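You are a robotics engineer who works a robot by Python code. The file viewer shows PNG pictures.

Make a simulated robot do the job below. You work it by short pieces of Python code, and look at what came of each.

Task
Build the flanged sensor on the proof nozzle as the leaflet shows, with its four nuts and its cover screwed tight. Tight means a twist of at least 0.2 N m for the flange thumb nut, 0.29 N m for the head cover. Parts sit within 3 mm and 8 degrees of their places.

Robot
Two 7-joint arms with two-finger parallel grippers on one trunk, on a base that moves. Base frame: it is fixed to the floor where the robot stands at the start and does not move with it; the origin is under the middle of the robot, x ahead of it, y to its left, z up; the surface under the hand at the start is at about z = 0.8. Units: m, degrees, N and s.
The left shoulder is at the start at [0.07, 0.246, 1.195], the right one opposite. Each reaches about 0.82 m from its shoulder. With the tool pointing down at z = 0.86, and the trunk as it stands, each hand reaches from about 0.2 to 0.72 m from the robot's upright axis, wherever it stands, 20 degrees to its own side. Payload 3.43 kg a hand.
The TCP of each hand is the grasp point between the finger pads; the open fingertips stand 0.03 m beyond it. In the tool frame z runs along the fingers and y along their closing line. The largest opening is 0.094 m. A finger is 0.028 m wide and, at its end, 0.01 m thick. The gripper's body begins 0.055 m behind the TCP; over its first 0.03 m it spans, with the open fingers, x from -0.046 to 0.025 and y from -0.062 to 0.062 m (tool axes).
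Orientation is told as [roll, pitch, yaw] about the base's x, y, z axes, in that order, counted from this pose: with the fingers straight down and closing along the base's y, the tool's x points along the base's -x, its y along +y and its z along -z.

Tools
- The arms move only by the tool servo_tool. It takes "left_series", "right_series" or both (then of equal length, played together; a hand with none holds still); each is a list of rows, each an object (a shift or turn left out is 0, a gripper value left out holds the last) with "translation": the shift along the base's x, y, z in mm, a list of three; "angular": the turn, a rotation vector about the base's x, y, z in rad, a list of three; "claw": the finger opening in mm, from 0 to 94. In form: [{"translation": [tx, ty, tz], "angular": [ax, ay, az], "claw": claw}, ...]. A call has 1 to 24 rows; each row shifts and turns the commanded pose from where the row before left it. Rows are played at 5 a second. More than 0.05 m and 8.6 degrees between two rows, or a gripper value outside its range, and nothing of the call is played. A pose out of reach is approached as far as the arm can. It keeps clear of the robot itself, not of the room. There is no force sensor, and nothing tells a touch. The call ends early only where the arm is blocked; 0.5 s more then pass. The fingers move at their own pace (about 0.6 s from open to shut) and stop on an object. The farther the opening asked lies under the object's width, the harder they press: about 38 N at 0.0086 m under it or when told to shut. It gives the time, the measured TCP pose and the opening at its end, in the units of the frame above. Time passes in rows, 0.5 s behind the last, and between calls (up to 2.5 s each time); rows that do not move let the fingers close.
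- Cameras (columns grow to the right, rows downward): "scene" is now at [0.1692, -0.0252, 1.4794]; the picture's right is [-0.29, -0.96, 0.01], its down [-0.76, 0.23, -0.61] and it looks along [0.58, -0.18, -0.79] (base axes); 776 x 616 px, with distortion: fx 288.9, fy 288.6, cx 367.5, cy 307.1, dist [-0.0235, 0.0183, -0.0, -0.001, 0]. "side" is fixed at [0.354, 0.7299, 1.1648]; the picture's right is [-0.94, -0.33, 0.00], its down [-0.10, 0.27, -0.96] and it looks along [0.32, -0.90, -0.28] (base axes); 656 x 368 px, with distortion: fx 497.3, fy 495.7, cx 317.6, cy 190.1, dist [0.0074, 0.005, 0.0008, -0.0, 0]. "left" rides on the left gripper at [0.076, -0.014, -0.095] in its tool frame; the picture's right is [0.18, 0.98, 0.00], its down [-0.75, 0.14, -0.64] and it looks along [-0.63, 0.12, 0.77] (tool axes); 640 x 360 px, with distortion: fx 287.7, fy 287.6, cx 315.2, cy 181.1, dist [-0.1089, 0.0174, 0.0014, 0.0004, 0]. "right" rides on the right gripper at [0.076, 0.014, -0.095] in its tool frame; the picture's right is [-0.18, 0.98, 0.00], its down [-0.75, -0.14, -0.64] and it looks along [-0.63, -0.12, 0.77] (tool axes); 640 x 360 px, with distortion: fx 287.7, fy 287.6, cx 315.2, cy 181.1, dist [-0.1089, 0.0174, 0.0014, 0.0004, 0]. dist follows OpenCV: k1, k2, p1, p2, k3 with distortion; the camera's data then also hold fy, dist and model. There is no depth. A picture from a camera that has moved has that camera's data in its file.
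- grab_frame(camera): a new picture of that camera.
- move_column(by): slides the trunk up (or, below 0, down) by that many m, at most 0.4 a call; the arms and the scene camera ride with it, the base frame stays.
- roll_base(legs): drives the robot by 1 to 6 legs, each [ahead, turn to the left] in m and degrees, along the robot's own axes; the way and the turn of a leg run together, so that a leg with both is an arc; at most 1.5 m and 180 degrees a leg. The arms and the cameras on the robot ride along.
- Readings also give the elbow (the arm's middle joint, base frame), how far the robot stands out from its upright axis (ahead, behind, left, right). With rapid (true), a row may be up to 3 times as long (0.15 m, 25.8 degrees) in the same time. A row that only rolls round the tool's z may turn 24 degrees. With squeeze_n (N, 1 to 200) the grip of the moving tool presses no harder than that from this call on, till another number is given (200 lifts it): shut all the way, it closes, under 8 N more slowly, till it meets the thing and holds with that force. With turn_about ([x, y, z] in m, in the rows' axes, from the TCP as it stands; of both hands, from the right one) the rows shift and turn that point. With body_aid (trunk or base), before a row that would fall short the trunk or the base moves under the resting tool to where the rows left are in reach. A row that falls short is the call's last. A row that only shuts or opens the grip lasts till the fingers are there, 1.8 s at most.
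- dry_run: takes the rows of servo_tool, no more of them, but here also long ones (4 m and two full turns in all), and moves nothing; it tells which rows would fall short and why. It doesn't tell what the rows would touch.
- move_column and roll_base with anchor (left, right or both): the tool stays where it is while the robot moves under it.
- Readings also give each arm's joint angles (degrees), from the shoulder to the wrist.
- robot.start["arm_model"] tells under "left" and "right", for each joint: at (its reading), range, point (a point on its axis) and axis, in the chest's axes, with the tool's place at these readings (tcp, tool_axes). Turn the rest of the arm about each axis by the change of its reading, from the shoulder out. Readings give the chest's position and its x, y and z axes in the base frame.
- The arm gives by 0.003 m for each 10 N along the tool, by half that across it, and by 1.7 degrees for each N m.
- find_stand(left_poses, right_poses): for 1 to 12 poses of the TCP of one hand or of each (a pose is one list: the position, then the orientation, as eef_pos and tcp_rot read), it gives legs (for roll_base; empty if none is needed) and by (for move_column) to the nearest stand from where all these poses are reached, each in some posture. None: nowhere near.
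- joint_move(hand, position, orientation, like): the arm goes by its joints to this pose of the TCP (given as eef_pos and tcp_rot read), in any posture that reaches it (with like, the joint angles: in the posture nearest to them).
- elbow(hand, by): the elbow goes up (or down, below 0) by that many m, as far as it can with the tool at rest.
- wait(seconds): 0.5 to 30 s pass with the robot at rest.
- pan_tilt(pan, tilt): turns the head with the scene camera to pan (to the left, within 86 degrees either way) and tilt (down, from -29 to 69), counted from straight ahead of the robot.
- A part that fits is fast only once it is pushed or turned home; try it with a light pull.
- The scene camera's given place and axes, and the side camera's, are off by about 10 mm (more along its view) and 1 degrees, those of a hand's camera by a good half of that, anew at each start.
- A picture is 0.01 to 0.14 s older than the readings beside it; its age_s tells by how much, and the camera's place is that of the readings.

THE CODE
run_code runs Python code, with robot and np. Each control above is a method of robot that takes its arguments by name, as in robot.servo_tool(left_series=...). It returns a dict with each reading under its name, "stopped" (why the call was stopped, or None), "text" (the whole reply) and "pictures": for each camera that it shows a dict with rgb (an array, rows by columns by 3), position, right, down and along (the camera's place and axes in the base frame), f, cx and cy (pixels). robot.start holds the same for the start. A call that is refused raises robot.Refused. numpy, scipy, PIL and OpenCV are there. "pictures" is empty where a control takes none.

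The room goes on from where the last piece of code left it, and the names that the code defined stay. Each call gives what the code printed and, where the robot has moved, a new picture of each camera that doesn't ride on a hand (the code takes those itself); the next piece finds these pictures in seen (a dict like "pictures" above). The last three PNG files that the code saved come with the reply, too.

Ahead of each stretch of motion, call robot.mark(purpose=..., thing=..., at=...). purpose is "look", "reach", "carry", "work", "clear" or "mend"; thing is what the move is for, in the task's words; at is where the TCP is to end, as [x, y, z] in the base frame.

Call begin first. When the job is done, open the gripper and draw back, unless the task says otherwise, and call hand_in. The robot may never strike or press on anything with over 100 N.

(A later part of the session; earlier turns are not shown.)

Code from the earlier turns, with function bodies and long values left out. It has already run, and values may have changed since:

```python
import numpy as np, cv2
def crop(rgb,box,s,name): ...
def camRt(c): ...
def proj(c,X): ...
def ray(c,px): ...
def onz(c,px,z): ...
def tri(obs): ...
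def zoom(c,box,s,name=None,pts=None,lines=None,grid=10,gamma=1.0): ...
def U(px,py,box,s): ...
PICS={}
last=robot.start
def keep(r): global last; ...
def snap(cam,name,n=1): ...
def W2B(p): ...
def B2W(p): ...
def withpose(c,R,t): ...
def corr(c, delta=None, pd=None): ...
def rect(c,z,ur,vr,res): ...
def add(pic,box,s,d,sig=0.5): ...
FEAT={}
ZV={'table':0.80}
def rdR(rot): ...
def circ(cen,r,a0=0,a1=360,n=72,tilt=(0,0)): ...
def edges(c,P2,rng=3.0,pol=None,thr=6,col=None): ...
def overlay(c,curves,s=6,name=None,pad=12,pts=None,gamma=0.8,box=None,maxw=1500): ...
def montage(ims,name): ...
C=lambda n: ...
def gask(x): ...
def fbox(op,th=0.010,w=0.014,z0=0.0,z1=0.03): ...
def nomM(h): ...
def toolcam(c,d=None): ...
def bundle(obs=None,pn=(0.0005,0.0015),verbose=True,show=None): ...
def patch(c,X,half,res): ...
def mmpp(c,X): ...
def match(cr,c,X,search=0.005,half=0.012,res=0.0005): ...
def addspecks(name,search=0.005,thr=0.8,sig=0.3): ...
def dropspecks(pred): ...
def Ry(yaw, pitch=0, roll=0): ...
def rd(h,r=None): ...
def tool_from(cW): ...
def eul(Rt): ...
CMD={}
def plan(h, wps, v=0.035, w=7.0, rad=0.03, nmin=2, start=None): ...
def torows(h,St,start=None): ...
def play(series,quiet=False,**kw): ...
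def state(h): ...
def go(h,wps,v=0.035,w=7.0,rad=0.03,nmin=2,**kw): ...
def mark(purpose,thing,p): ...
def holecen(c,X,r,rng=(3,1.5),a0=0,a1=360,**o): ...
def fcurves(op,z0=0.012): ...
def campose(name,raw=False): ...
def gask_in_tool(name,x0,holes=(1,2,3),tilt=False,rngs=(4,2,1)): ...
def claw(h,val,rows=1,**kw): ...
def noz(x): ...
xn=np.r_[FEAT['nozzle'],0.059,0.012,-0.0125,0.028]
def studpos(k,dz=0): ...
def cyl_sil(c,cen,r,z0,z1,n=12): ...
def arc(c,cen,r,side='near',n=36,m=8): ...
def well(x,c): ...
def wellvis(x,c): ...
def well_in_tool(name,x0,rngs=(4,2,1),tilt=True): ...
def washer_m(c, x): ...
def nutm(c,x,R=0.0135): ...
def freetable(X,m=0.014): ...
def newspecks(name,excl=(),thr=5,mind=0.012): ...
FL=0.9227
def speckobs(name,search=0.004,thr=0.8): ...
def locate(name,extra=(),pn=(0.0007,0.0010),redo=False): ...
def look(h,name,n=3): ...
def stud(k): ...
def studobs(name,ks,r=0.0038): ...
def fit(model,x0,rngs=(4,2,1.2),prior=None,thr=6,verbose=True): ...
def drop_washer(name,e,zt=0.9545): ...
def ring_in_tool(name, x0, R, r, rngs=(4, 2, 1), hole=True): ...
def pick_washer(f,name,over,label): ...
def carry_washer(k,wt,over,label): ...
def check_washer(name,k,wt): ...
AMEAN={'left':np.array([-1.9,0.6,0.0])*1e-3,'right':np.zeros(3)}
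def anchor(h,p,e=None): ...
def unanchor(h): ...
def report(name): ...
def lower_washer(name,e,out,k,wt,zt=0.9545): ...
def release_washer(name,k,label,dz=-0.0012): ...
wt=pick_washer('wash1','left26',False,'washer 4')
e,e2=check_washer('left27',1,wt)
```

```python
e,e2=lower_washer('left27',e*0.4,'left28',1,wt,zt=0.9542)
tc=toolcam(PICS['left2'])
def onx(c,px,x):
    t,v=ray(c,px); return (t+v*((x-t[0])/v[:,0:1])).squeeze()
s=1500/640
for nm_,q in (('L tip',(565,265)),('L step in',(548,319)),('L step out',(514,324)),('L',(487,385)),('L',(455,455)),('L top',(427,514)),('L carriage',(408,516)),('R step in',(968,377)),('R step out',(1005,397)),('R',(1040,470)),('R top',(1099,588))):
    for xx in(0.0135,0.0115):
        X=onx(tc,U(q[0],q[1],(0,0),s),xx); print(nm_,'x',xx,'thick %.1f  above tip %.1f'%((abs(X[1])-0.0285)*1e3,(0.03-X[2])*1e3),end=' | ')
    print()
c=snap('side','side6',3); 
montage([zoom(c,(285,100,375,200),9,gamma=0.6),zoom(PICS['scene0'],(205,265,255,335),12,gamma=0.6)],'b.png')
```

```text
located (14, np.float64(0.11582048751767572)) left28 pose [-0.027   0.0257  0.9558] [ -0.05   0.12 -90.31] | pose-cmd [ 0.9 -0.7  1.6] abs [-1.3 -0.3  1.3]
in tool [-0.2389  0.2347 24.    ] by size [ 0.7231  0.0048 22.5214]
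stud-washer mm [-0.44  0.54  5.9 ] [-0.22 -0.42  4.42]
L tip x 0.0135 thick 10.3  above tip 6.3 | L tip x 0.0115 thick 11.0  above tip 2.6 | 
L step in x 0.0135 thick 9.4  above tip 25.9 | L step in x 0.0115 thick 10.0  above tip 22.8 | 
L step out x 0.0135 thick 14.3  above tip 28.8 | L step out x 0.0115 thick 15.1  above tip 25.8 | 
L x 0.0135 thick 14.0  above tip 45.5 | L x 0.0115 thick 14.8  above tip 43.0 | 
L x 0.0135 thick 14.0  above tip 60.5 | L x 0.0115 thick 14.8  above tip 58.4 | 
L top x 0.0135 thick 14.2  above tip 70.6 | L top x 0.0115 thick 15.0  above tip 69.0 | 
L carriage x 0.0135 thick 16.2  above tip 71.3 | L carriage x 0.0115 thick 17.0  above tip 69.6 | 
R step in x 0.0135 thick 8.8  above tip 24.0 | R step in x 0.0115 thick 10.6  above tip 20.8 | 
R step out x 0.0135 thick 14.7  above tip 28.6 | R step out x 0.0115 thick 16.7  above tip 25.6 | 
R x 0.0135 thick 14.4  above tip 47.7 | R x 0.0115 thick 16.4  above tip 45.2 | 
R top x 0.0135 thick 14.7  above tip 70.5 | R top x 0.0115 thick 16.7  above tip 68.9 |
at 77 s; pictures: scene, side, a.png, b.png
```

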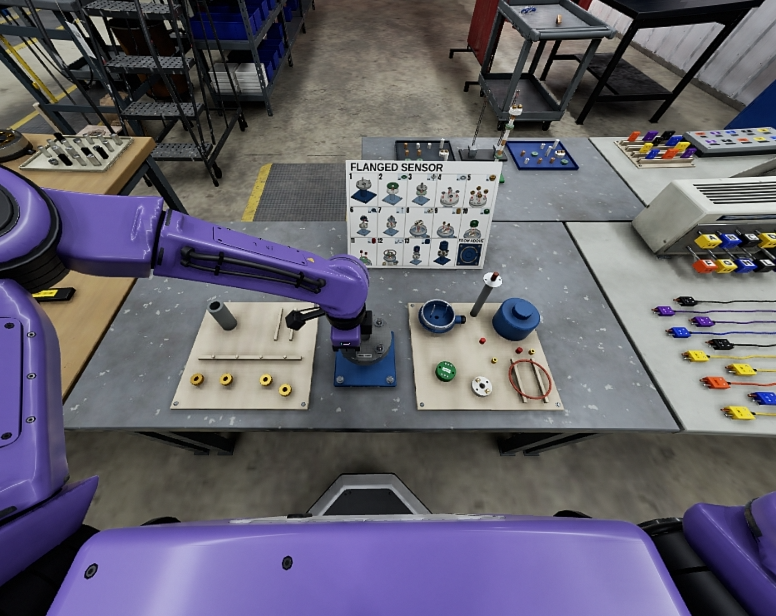

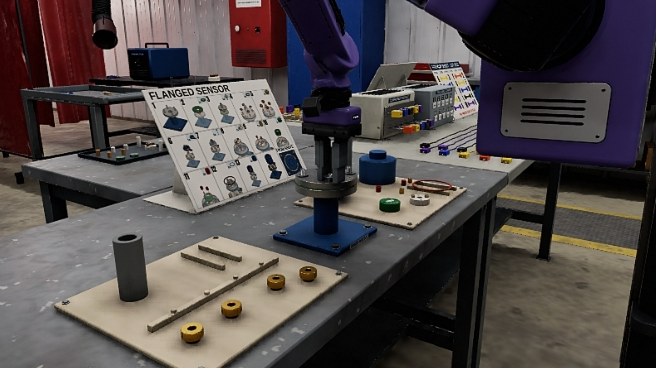

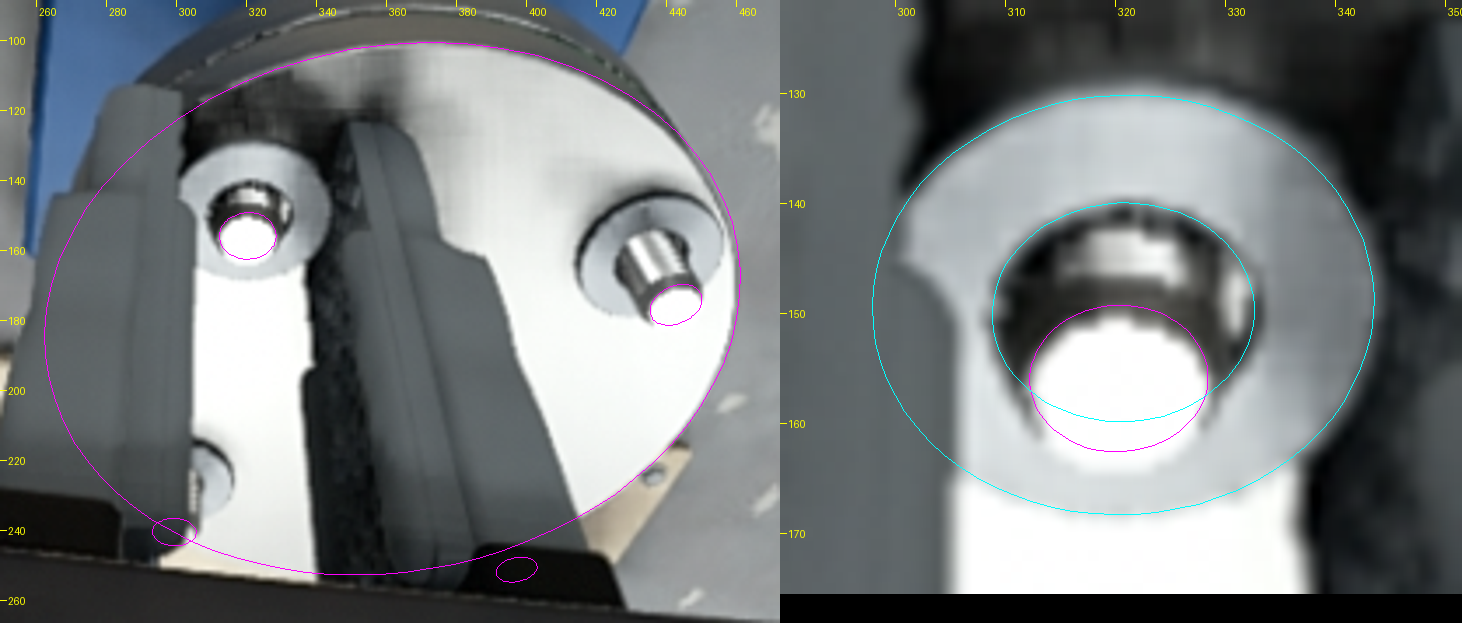

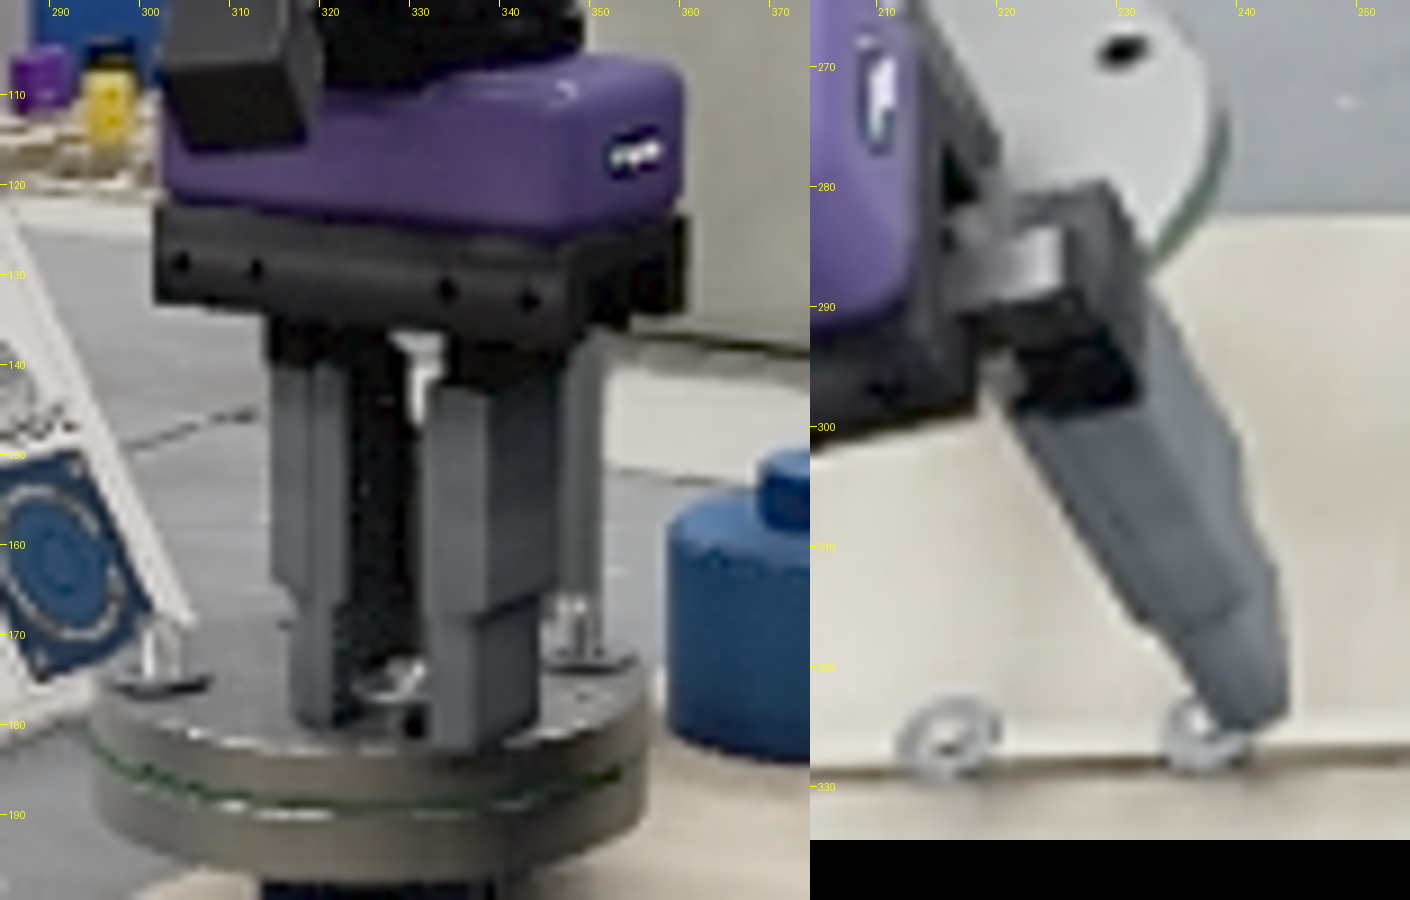

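```python
release_washer('left29',1,'washer 4',dz=0)
def nut_in_tool(name,x0,rngs=(4,2,1)):
    tc=toolcam(PICS[name]); z=x0[2]
    def model(x):
        q=[x[0],x[1],z]; return [(tc,circ(q,x[2],n=32),dict(pol=1)),(tc,circ([x[0],x[1],z+0.0008],0.0134*x[2]/0.0054,140,215,n=16),{})]
    x=fit(model,[x0[0],x0[1],0.0054],rngs=rngs,prior=[1,1,0.0002],verbose=False)
    X=np.array([x[0],x[1],z]); return X,x[2],[m[1] for m in model(x)],tc
ZN=0.0205
def reach_nut(f,name,over,label,yaw=-90):
    w=FEAT[f]; gp=w+[0,0,ZN]; p0=CMD['left']['p']; y0=CMD['left']['e'][2]; top=1.022 if over else 1.0
    mark('reach',label,gp)
    go('left',[dict(p=[p0[0],p0[1],top],rad=0.012),dict(p=[w[0],0.135,top-0.004],claw=38,yaw=y0+(yaw-y0)*0.5,rad=0.05),dict(p=gp+[0,0,0.045],e=[0,0,yaw],rad=0.03),dict(p=gp)],v=0.04,w=8,quiet=True)
    c=look('left',name+'a',2); p,Rt=tool_from(c); x0=(w-p)@Rt
    X,r,ks,tc=nut_in_tool(name+'a',x0,rngs=(3,1.5,1)); print('expected',x0*1e3,'seen',X*1e3,r*1e3)
    assert np.linalg.norm(X[:2])<0.004
    d=Rt@np.array([X[0],X[1],X[2]-ZN])*0.6
    go('left',[dict(d=d,claw=31)],nmin=2,quiet=True,squeeze_n=30); claw('left',10)
    c=look('left',name+'b',2); p,Rt=tool_from(c); x0=(w-p)@Rt
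    X,r,ks,tc=nut_in_tool(name+'b',[0,0,x0[2]]); print('held',X*1e3,r*1e3)
    overlay(tc,ks,9,'a.png',pad=40)
    return X
nt=reach_nut('nut4','left30',False,'thumb nut 1')
```

```text
located (13, np.float64(0.1300562708930959)) left29 pose [-0.0266  0.027   0.9557] [ -0.11   0.14 -89.72] | pose-cmd [1.3 0.7 1.5] abs [-1.   1.   1.2]
located (4, np.float64(0.697719635341843)) left30a pose [-0.0807  0.1816  0.8441] [ -0.14  -0.26 -89.86] | pose-cmd [1.5 1.4 0.4] abs [-0.1  1.8  0.6]
expected [-1.3029 -1.4609 20.9037] seen [-1.2532 -1.3817 20.9037] 5.533747692220441
left t=83.3 cmd [-0.083   0.1794  0.8435] [  0.   0. -90.] | meas-cmd [ 0.9  1.5 -1. ] [ 0.1 -0.4  0.2] open 0.0258 j [114.3, 41.7, 33.8, 126.9, -86.5, -55.3, 5.8]
located (4, np.float64(0.6833753057729184)) left30b pose [-0.0833  0.181   0.843 ] [  0.14  -0.37 -89.89] | pose-cmd [-0.3  1.6 -0.5] abs [-1.9  2.  -0.3]
held [ 0.3265  0.2611 19.7899] 5.5891662278166665
at 83 s; pictures: scene, side, b.png, a.png
```

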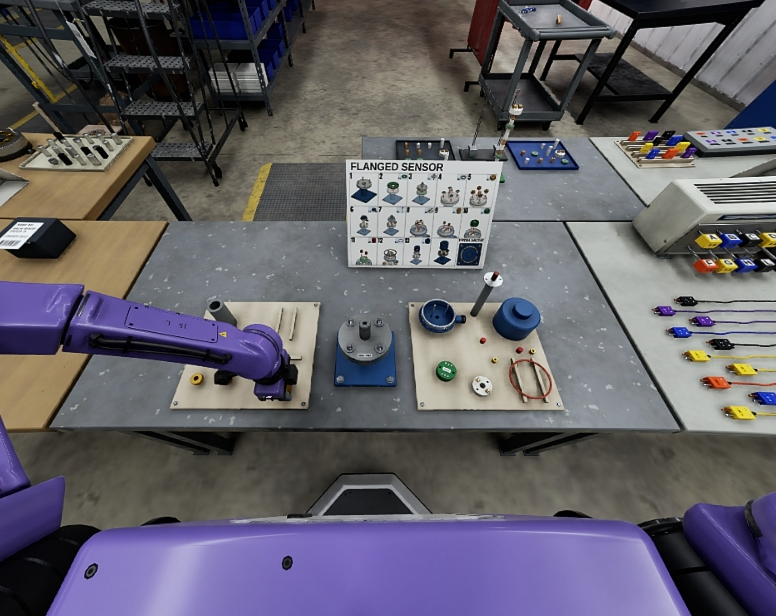

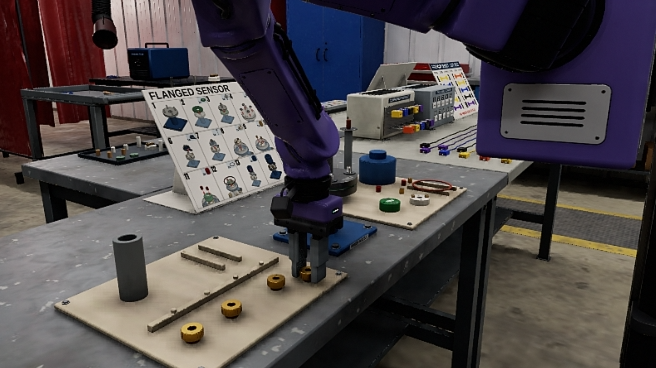

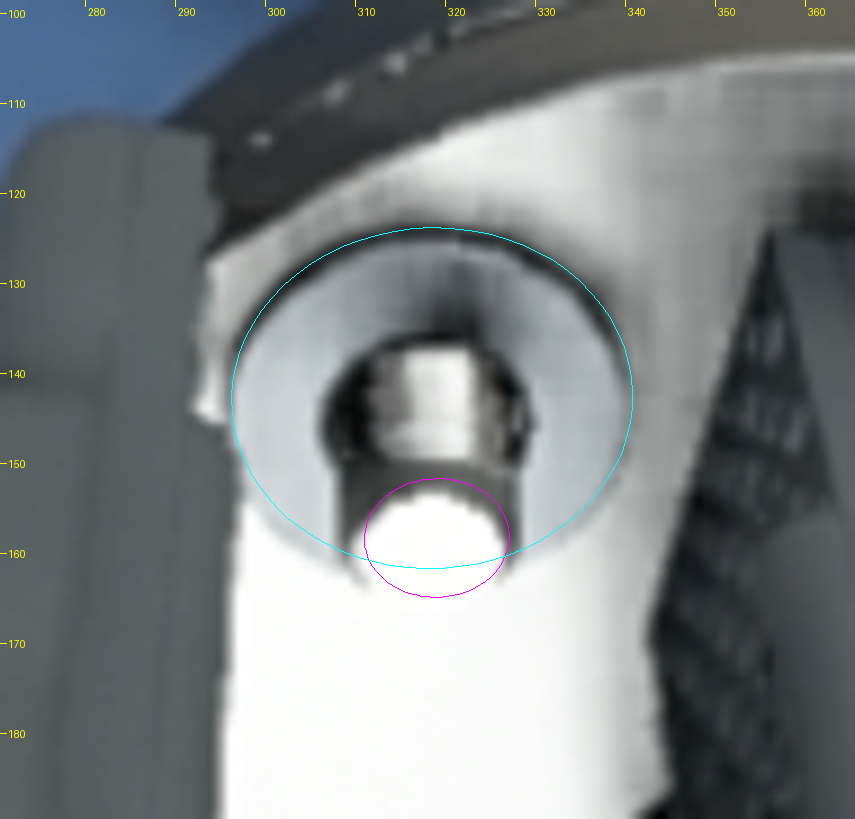

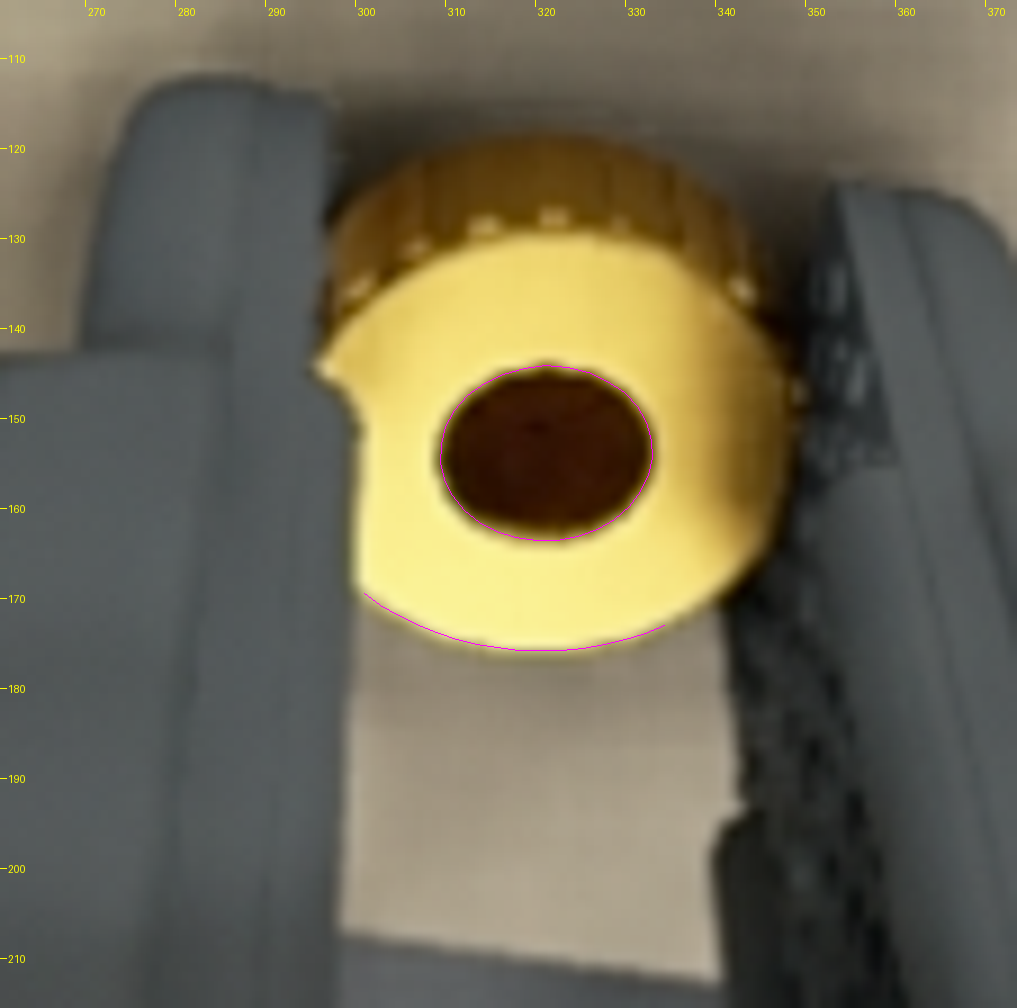

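```python
def plan(h,wps,v=0.035,w=7.0,rad=0.03,nmin=2,start=None):
    # wps: dicts with p or d (W), e or yaw, claw, rad (corner), v (speed on the way to it, m per row)
    s=dict(CMD[h] if start is None else start); K=[np.r_[s['p'],s['e'],s['claw']]]; V=[]
    for q in wps:
        k=K[-1].copy()
        if 'p' in q: k[:3]=q['p']
        if 'd' in q: k[:3]+=q['d']
        if 'e' in q: k[3:6]=q['e']
        if 'yaw' in q: k[5]=q['yaw']
        if 'claw' in q: k[6]=q['claw']
        K.append(k); V.append(q.get('v',v))
    K=np.array(K); pts=[K[0]]; vs=[]
    for i in range(1,len(K)-1):
        a,b,c=K[i-1],K[i],K[i+1]; r=wps[i-1].get('rad',rad)
        fa=min(0.5 if i>1 else 0.9,r/(np.linalg.norm(a[:3]-b[:3])+1e-9)); fc=min(0.5 if i<len(K)-2 else 0.9,r/(np.linalg.norm(c[:3]-b[:3])+1e-9))
        A=b+(a-b)*fa; Cc=b+(c-b)*fc
        for t in np.linspace(0,1,12): pts.append((1-t)**2*A+2*t*(1-t)*b+t*t*Cc); vs.append((1-t)*V[i-1]+t*V[i])
    pts.append(K[-1]); vs.append(V[-1]); pts=np.array(pts); d=np.diff(pts,axis=0)
    cost=np.maximum.reduce([np.linalg.norm(d[:,:3],axis=1)/np.array(vs),np.linalg.norm(d[:,3:6],axis=1)/w,np.abs(d[:,6])/30])+1e-9
    Sx=np.r_[0,np.cumsum(cost)]; T=Sx[-1]; ramp=min(2.5,T); n=max(nmin,int(np.ceil(T+ramp)))
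    tt=np.linspace(0,1,400); rr=min(0.5,ramp/n) if T>1e-3 else 0.5; vel=np.minimum(1,np.minimum(tt,1-tt)/max(rr,1e-3)); cs=np.r_[0,np.cumsum((vel[1:]+vel[:-1])/2)]; cs/=cs[-1]
    ss=np.interp(np.arange(1,n+1)/n,tt,cs)*T
    return np.stack([np.interp(ss,Sx,pts[:,j]) for j in range(7)],1)
HN=0.017
def carry_nut(k,nt,over,label,yaw=70):
    unanchor('left'); s=stud(k); hv=s+[0,0,HN+0.003]-Ry(yaw)@nt
    mark('carry',label,hv-[0,0,0.012]); p0=CMD['left']['p']; y0=CMD['left']['e'][2]; top=1.028 if over else 1.012
    f=lambda a:y0+(yaw-y0)*a
    St=plan('left',[dict(d=[0,0,0.04],yaw=f(0.04),rad=0.025),dict(p=[p0[0]*0.7+hv[0]*0.3,max(0.15,p0[1]-0.14),top-0.015],yaw=f(0.5),rad=0.05),dict(p=[hv[0],hv[1],top],e=[0,0,yaw],rad=0.014),dict(p=hv,v=0.018)],v=0.04,w=8.2)
    play({'left':St})
def check_nut(name,k,nt):
    c=look('left',name); X,r,ks,tc=nut_in_tool(name,nt,rngs=(3,1.5,1)); print('in tool',X*1e3,r*1e3)
    p,Rt=tool_from(c); e=stud(k)-(p+Rt@(X+[0,0,HN])); print('stud - nut bottom mm',(e*1e3).round(2))
    overlay(c,[circ(stud(j),0.0038) for j in range(4)]+[circ([xn[0],xn[1],FL],0.0585),(circ(p+Rt@X,0.0055),(0,255,255))],4,'a.png'); return e
carry_nut(3,nt,True,'thumb nut 1')
e=check_nut('left31',3,nt)
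c=snap('side','side7',3); zoom(c,(285,115,375,200),11,'b.png',gamma=0.6)
```

```text
left t=90.2 cmd [ 0.0361 -0.0382  0.9775] [ 0.  0. 70.] | meas-cmd [ 0.9  0.  -0.3] [ 0.4 -0.1  0.1] open 0.0258 j [134.2, -13.2, 34.5, 87.6, -7.5, -56.8, 133.8]
located (20, np.float64(0.09026432260304218)) left31 pose [ 0.0363 -0.0384  0.977 ] [ 0.28 -0.02 70.13] | pose-cmd [ 0.2 -0.2 -0.5] abs [-1.4  0.2 -0.3]
in tool [ 0.2769  0.0778 19.7899] 5.582800016740968
stud - nut bottom mm [-0.23  0.18 -2.48]
at 90 s; pictures: scene, side, a.png, b.png
```

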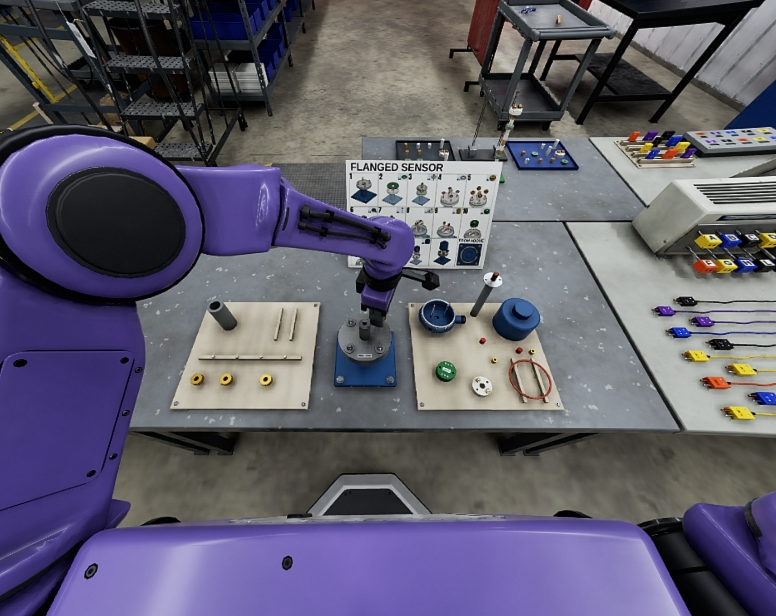

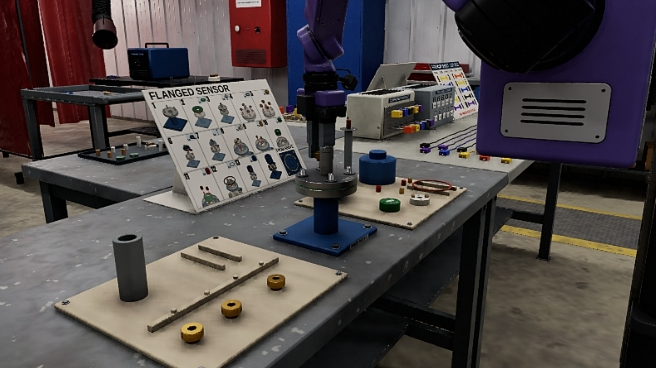

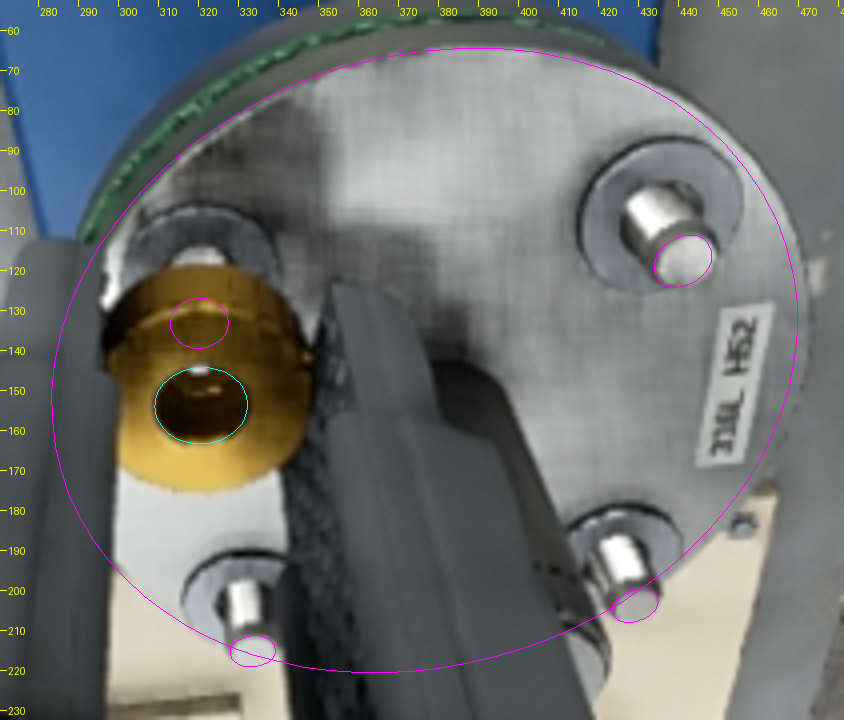

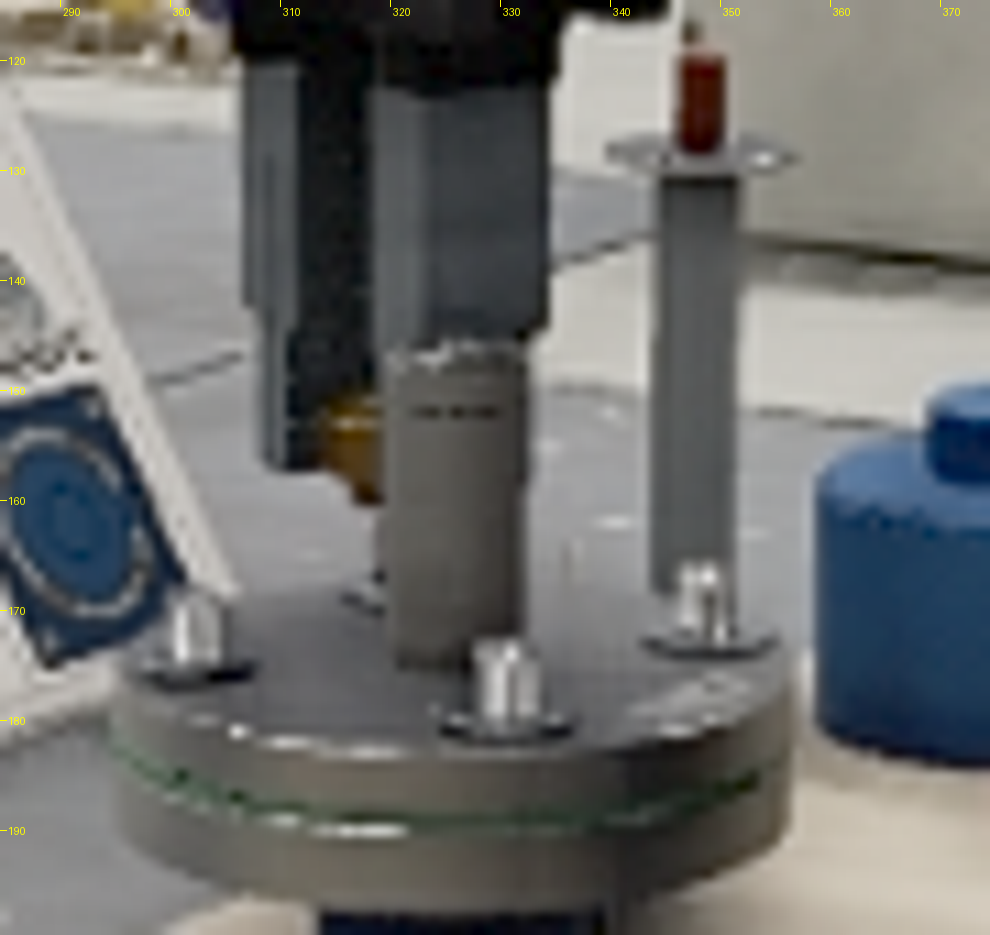

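```python
def nutz(name,k,nt,n=2):
    c=look('left',name,n); X,r,ks,tc=nut_in_tool(name,nt,rngs=(3,1.5,1)); p,Rt=tool_from(c); top=p+Rt@X
    print('   nut in tool',(X*1e3).round(2),'r %.2f'%(r*1e3),'top z %.4f'%top[2],'off axis',((top-stud(k))[:2]*1e3).round(1),'reading z-cmd %.1f'%((rd('left')[0][2]-CMD['left']['p'][2])*1e3)); return top
go('left',[dict(d=[-0.0001,0.0001,-0.0085])],v=0.003,quiet=True); top=nutz('left32',3,nt)
if top[2]-(CMD['left']['p'][2]-nt[2])<0.0012:
    go('left',[dict(d=[0,0,-0.004])],v=0.003,quiet=True); top=nutz('left33',3,nt)
zoom(PICS[list(PICS)[-1]],(270,90,380,200),8,'a.png',gamma=0.7)
```

```text
located (18, np.float64(0.16473861945700713)) left32 pose [ 0.0356 -0.0385  0.9696] [ 0.36 -0.11 70.1 ] | pose-cmd [-0.4 -0.4  0.7] abs [-2.   0.   0.9]
   nut in tool [ 0.29  0.05 19.79] r 5.58 top z 0.9498 off axis [-0.4 -0.3] reading z-cmd -0.2
located (19, np.float64(0.14986228666697363)) left33 pose [ 0.0353 -0.0381  0.9692] [ 0.25 -0.08 70.1 ] | pose-cmd [-0.7 -0.1  4.3] abs [-2.3  0.3  4.5]
   nut in tool [ 0.46  0.07 19.79] r 5.60 top z 0.9494 off axis [-0.7 -0.1] reading z-cmd 3.7
at 92 s; pictures: scene, side, a.png
```

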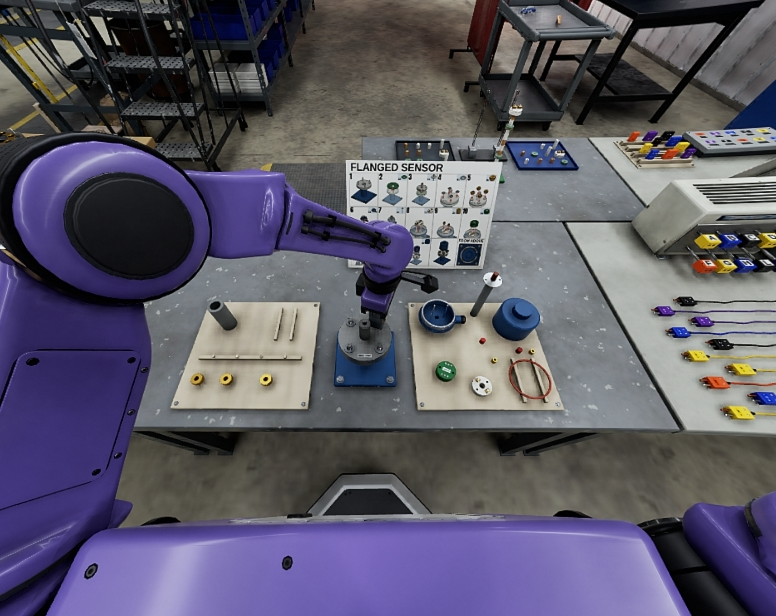

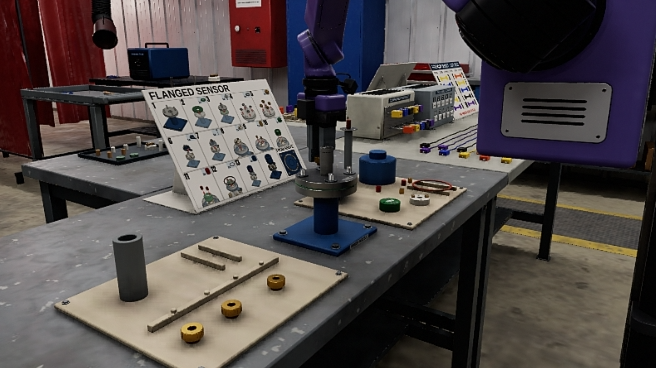

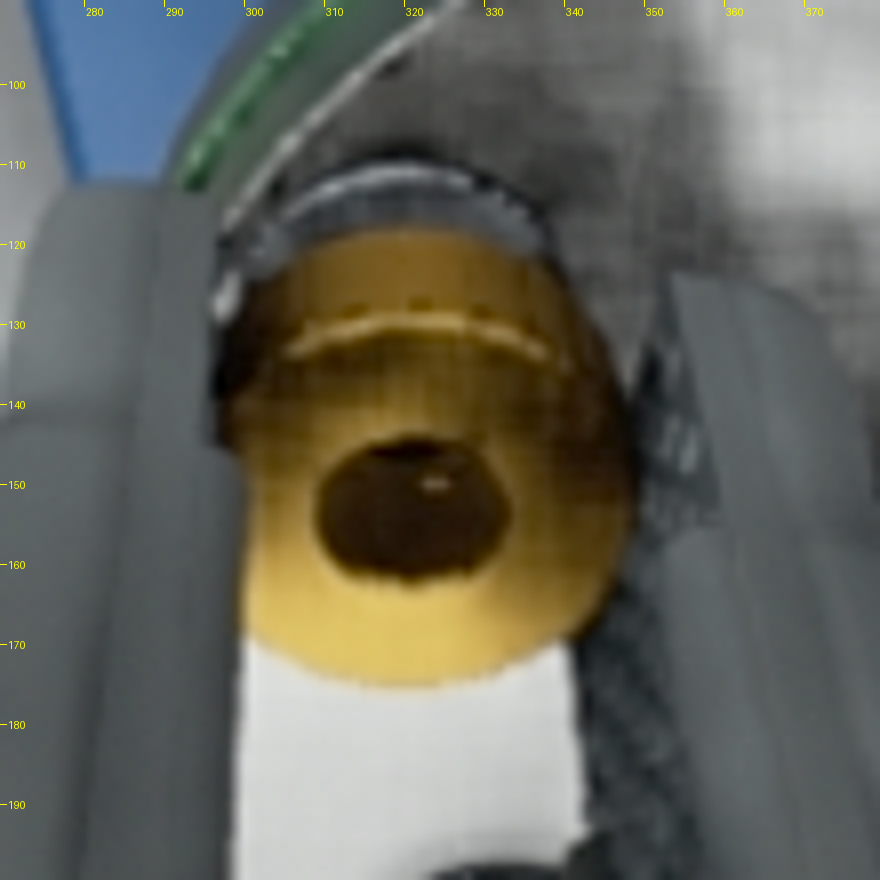

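```python
def screw(h,ang,dz,step=20.0,**kw):
    s=CMD[h]; n=int(np.ceil(abs(ang)/step))+1
    wts=np.ones(n); wts[0]=wts[-1]=0.5; f=np.cumsum(wts)/wts.sum()
    St=np.array([np.r_[s['p']+[0,0,dz*a],s['e'][:2],s['e'][2]+ang*a,s['claw']] for a in f])
    # keep the tool's own tilt as it is: pure turn about the vertical
    try: return play({h:St},quiet=True,**kw)
    except robot.Refused as ex:
        print('refused:',ex); return play({h:St},quiet=True,rapid=True,**kw)
mark('work','thumb nut 1',CMD['left']['p'])
print(CMD['left'])
r=screw('left',-120,0.0005); state('left'); top=nutz('left34',3,nt)
zoom(PICS['left34'],(270,90,380,200),8,'a.png',gamma=0.7)
```

```text
{'p': array([ 0.036 , -0.0381,  0.965 ]), 'e': array([ 0.,  0., 70.]), 'claw': np.float64(10.0)}
left t=94.4 cmd [ 0.036  -0.0381  0.9655] [  0.   0. -50.] | meas-cmd [ 0.1 -0.5  2.4] [ 0.1 -0.4  0.7] open 0.0258 j [117.2, 3.5, 54.4, 88.1, -39.5, -71.1, 38.3]
located (23, np.float64(0.1189824935736062)) left34 pose [ 0.036  -0.0391  0.9683] [  0.1   -0.34 -49.17] | pose-cmd [-0.  -1.   2.8] abs [-1.6 -0.6  3. ]
   nut in tool [ 0.44  0.06 19.79] r 5.57 top z 0.9485 off axis [ 0.1 -0.4] reading z-cmd 2.4
at 94 s; pictures: scene, side, a.png
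```

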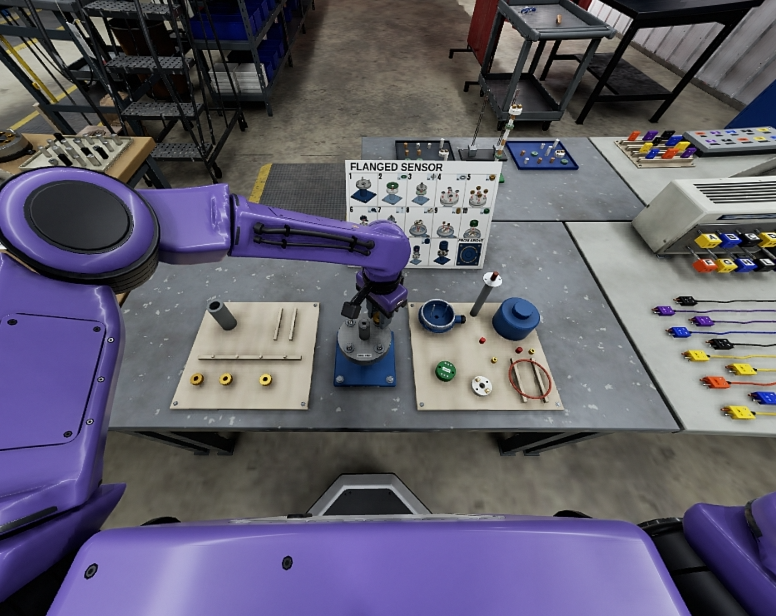

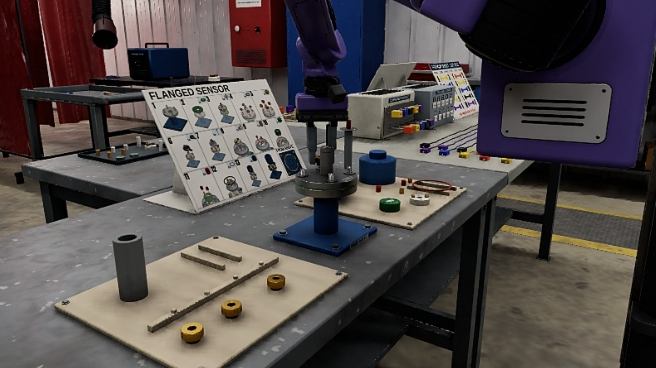

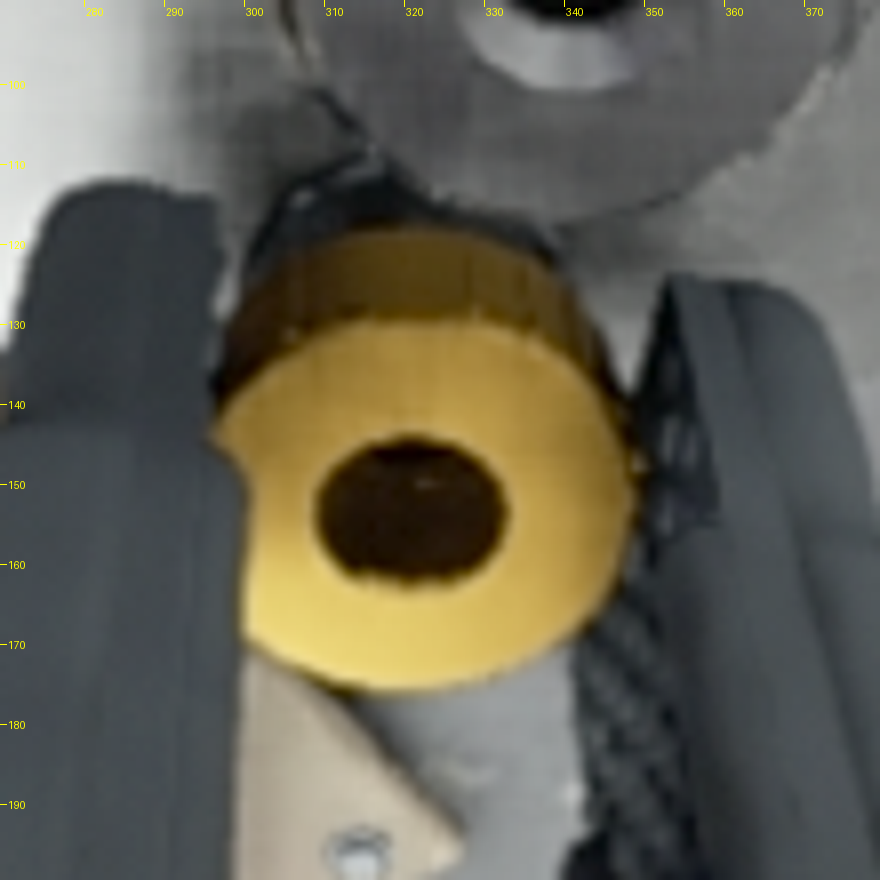

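```python
print(last['text'].split('\n')[-8:])
r=screw('left',-200,-0.0004); state('left'); top=nutz('left35',3,nt)
print([l for l in r['text'].split('\n') if 'allow' in l])
zoom(PICS['left35'],(270,90,380,200),8,'a.png',gamma=0.7)
```

```text
['right_elbow: [0.2889, -0.3805, 1.4484]', "left joints allow a turn about the tool's z of: [230.0, -140.0]", 'trunk travel left (down, up): [-0.775, 0.065]', 'robot x, y, heading: [0.1792, -0.0204, -13.6]', 'stands out: [0.559, 0.271, 0.315, 0.686]', 'chest position: [0.2065, -0.0295, 1.1979]', 'chest axes: [[0.9704, -0.2403, -0.0246], [0.2404, 0.9707, 0.001], [0.0236, -0.0069, 0.9997]]', 'head pan, tilt: [0.1, 54.9]']
left t=97.1 cmd [ 0.036  -0.0381  0.9651] [   0.    0. -250.] | meas-cmd [-0.2  0.5  1.9] [ 0.3 -0.4  0.3] open 0.0258 j [89.4, 13.1, 86.3, 87.5, -58.9, -104.1, -142.7]
located (33, np.float64(0.10838659533156808)) left35 pose [ 0.0353 -0.0383  0.9675] [  0.18  -0.31 110.64] | pose-cmd [-0.8 -0.2  2.5] abs [-2.4  0.2  2.7]
   nut in tool [ 0.37  0.11 19.79] r 5.59 top z 0.9477 off axis [-0.6 -0.2] reading z-cmd 1.9
["left joints allow a turn about the tool's z of: [30.0, -340.0]"]
at 97 s; pictures: scene, side, a.png
```

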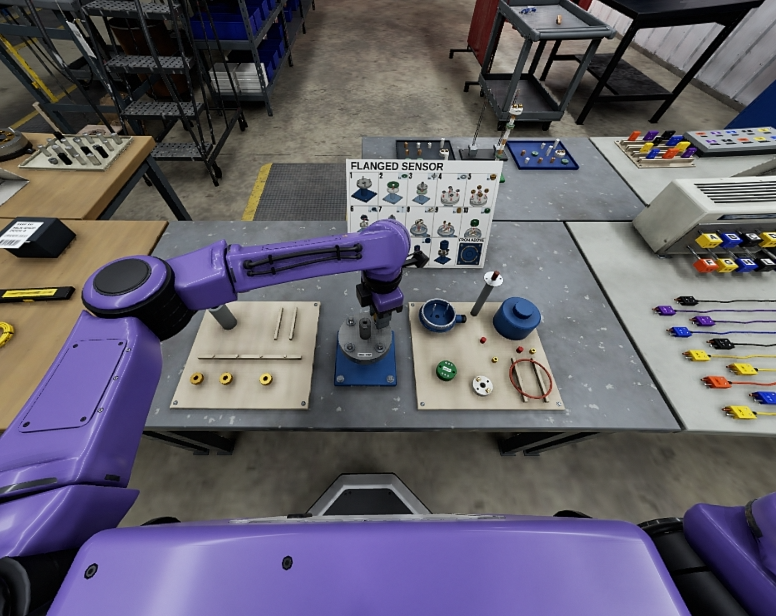

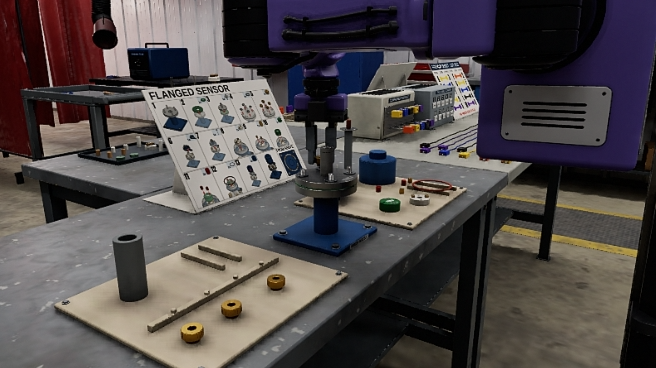

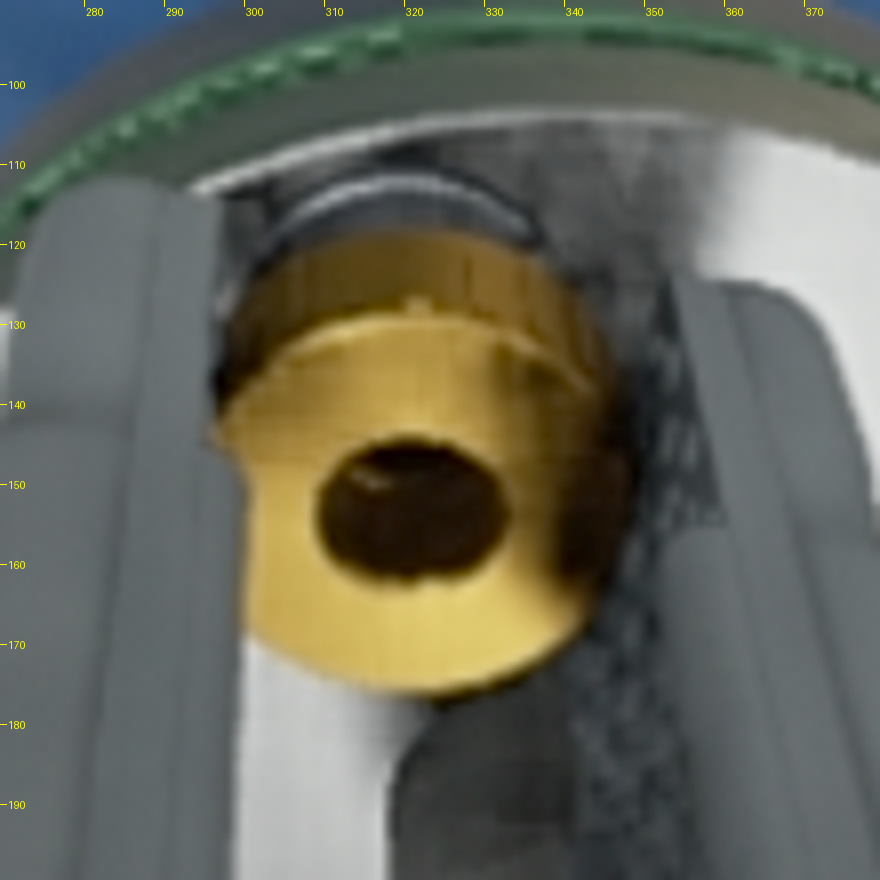

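```python
c=C('side1'); w=FEAT['nut1']
x=fit(lambda x:[(c,arc(c,[FEAT[f][0],FEAT[f][1],x[0]],x[1],m=15),dict(pol=1)) for f in('nut1','nut2','nut3','nut4')],[0.807,0.0095],rngs=(2,1)); print('nut bottom z, collar r',x, 'height',ZV['nut']-x[0])
overlay(c,[arc(c,[FEAT[f][0],FEAT[f][1],x[0]],x[1]) for f in('nut1','nut2')]+[circ(FEAT[f],0.0054) for f in('nut1','nut2')],12,'b.png')
def rewind(h,cen,zgrip,yaw1,lift=0.017,op=31.5,step=22.0):
    s=CMD[h]; y0=s['e'][2]; rows=[]
    p=np.r_[cen[:2],zgrip]
    def add(p_,yaw,cl): rows.append(np.r_[p_,0,0,yaw,cl])
    claw(h,op,quiet=True) if False else None
    add(0.5*(s['p']+p),y0,op); add(p+[0,0,0.25*lift],y0,op); add(p+[0,0,0.8*lift],y0+3,op); add(p+[0,0,lift],y0+12,op)
    n=int(np.ceil((yaw1-y0-24)/step))
    for i in range(1,n+1): add(p+[0,0,lift],y0+12+(yaw1-y0-24)*i/n,op)
    add(p+[0,0,0.8*lift],yaw1-3,op); add(p+[0,0,0.25*lift],yaw1,op); add(p,yaw1,op)
    play({h:np.array(rows)},quiet=True)
mark('work','thumb nut 1',CMD['left']['p'])
rewind('left',stud(3),top[2]+ZN,85); state('left')
print([l for l in last['text'].split('\n') if 'allow' in l])
top=nutz('left36',3,np.array([0,0,ZN]))
zoom(PICS['left36'],(260,80,400,220),7,'a.png',gamma=0.7)
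```

```text
fit n [36, 36, 36, 36] med|r| 0.06
nut bottom z, collar r [0.8067 0.0094] height 0.01655315872359886
Traceback (most recent call last):
  File "code46", line 16, in <module>
    rewind('left',stud(3),top[2]+ZN,85); state('left')
    ~~~~~~^^^^^^^^^^^^^^^^^^^^^^^^^^^^^
  File "code46", line 14, in rewind
    play({h:np.array(rows)},quiet=True)
    ~~~~^^^^^^^^^^^^^^^^^^^^^^^^^^^^^^^
  File "code12", line 57, in play
    r=keep(robot.servo_tool(**{h+'_series':torows(h,s[a:b]) for h,s in series.items()},**kw))
           ~~~~~~~~~~~~~~~~^^^^^^^^^^^^^^^^^^^^^^^^^^^^^^^^^^^^^^^^^^^^^^^^^^^^^^^^^^^^^^^^^
Refused: row 4 steps farther than a row can; nothing moved
at 97 s; pictures: scene, side, b.png
```

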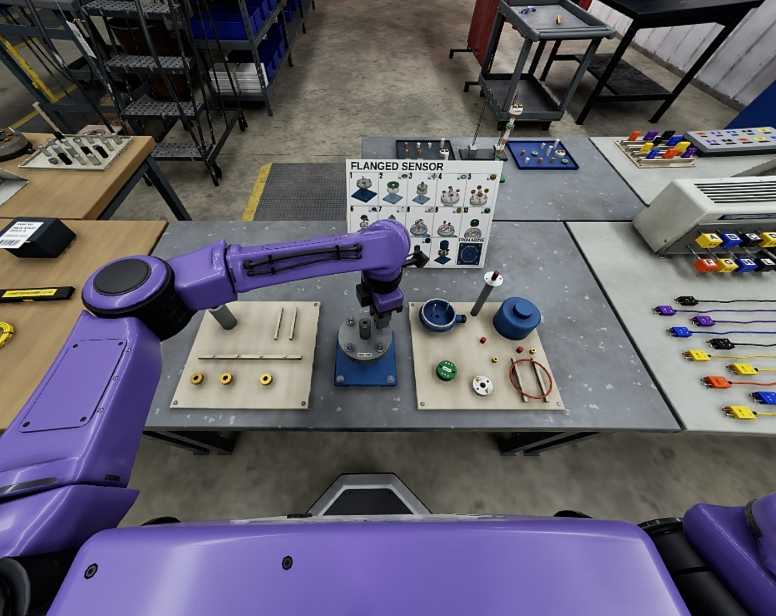

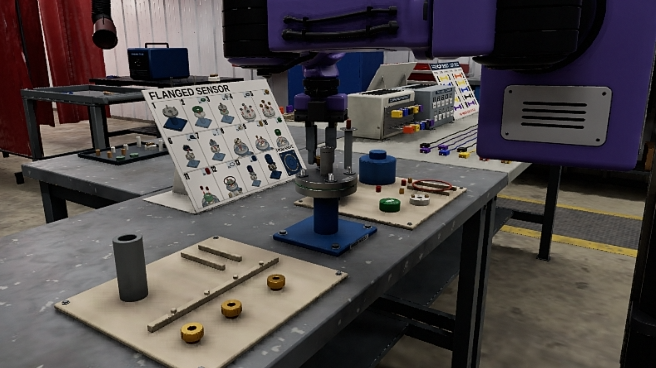

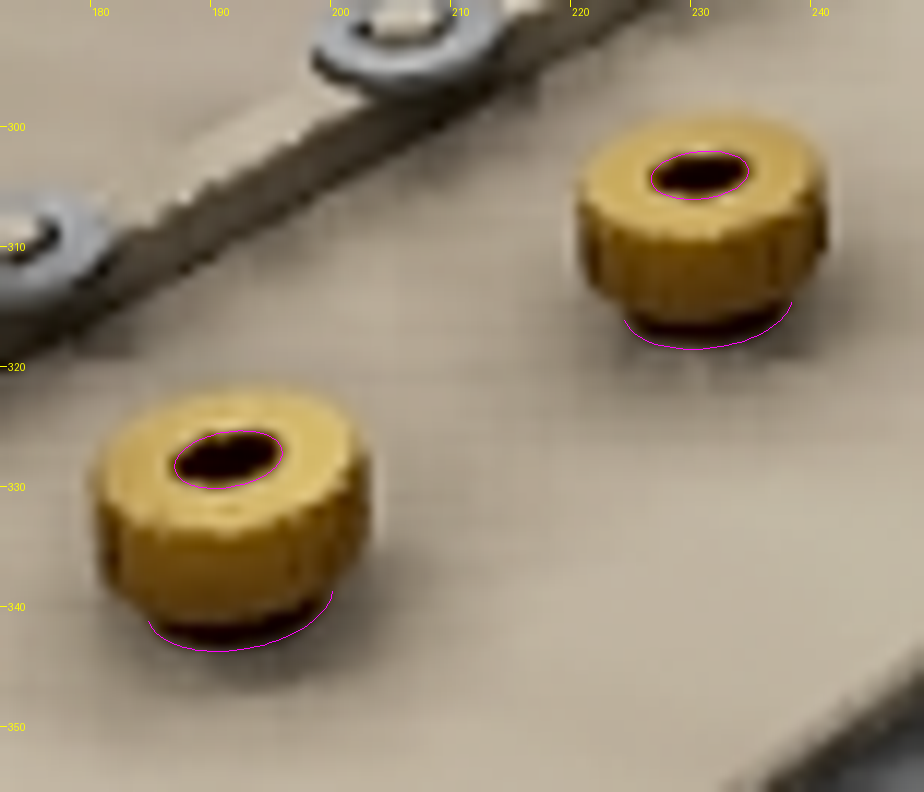

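```python
def rewind(h,cen,zgrip,yaw1,lift=0.017,op=31.5,step=22.0):
    s=CMD[h]; y0=s['e'][2]; rows=[]; p=np.r_[cen[:2],zgrip]
    def add(p_,yaw,cl): rows.append(np.r_[p_,0,0,yaw,cl])
    add(0.5*(s['p']+p),y0,op); add(p,y0,op); add(p+[0,0,0.5*lift],y0+1,op); add(p+[0,0,lift],y0+8,op)
    n=int(np.ceil((yaw1-y0-16)/step))
    for i in range(1,n+1): add(p+[0,0,lift],y0+8+(yaw1-y0-16)*i/n,op)
    add(p+[0,0,0.7*lift],yaw1-1,op); add(p+[0,0,0.25*lift],yaw1,op); add(p,yaw1,op)
    play({h:np.array(rows)},quiet=True)
rewind('left',stud(3),top[2]+ZN,85); state('left')
print([l for l in last['text'].split('\n') if 'allow' in l])
top=nutz('left36',3,np.array([0,0,ZN]))
zoom(PICS['left36'],(260,80,400,220),7,'a.png',gamma=0.7)
```

```text
left t=101.9 cmd [ 0.0358 -0.0384  0.9682] [ 0.  0. 85.] | meas-cmd [ 1.4  0.6 -0.3] [ 0.4 -0.2  0.3] open 0.0317 j [135.1, -16.3, 31.7, 87.3, -2.6, -55.0, 145.0]
["left joints allow a turn about the tool's z of: [360.0, 0.0]"]
located (22, np.float64(0.10951358461277311)) left36 pose [ 0.0362 -0.0391  0.9688] [ 0.35 -0.09 85.36] | pose-cmd [ 0.4 -0.6  0.5] abs [-1.2 -0.2  0.7]
   nut in tool [-0.17  0.88 20.5 ] r 5.56 top z 0.9483 off axis [-0.6 -0.4] reading z-cmd -0.3
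at 102 s; pictures: scene, side, a.png
```

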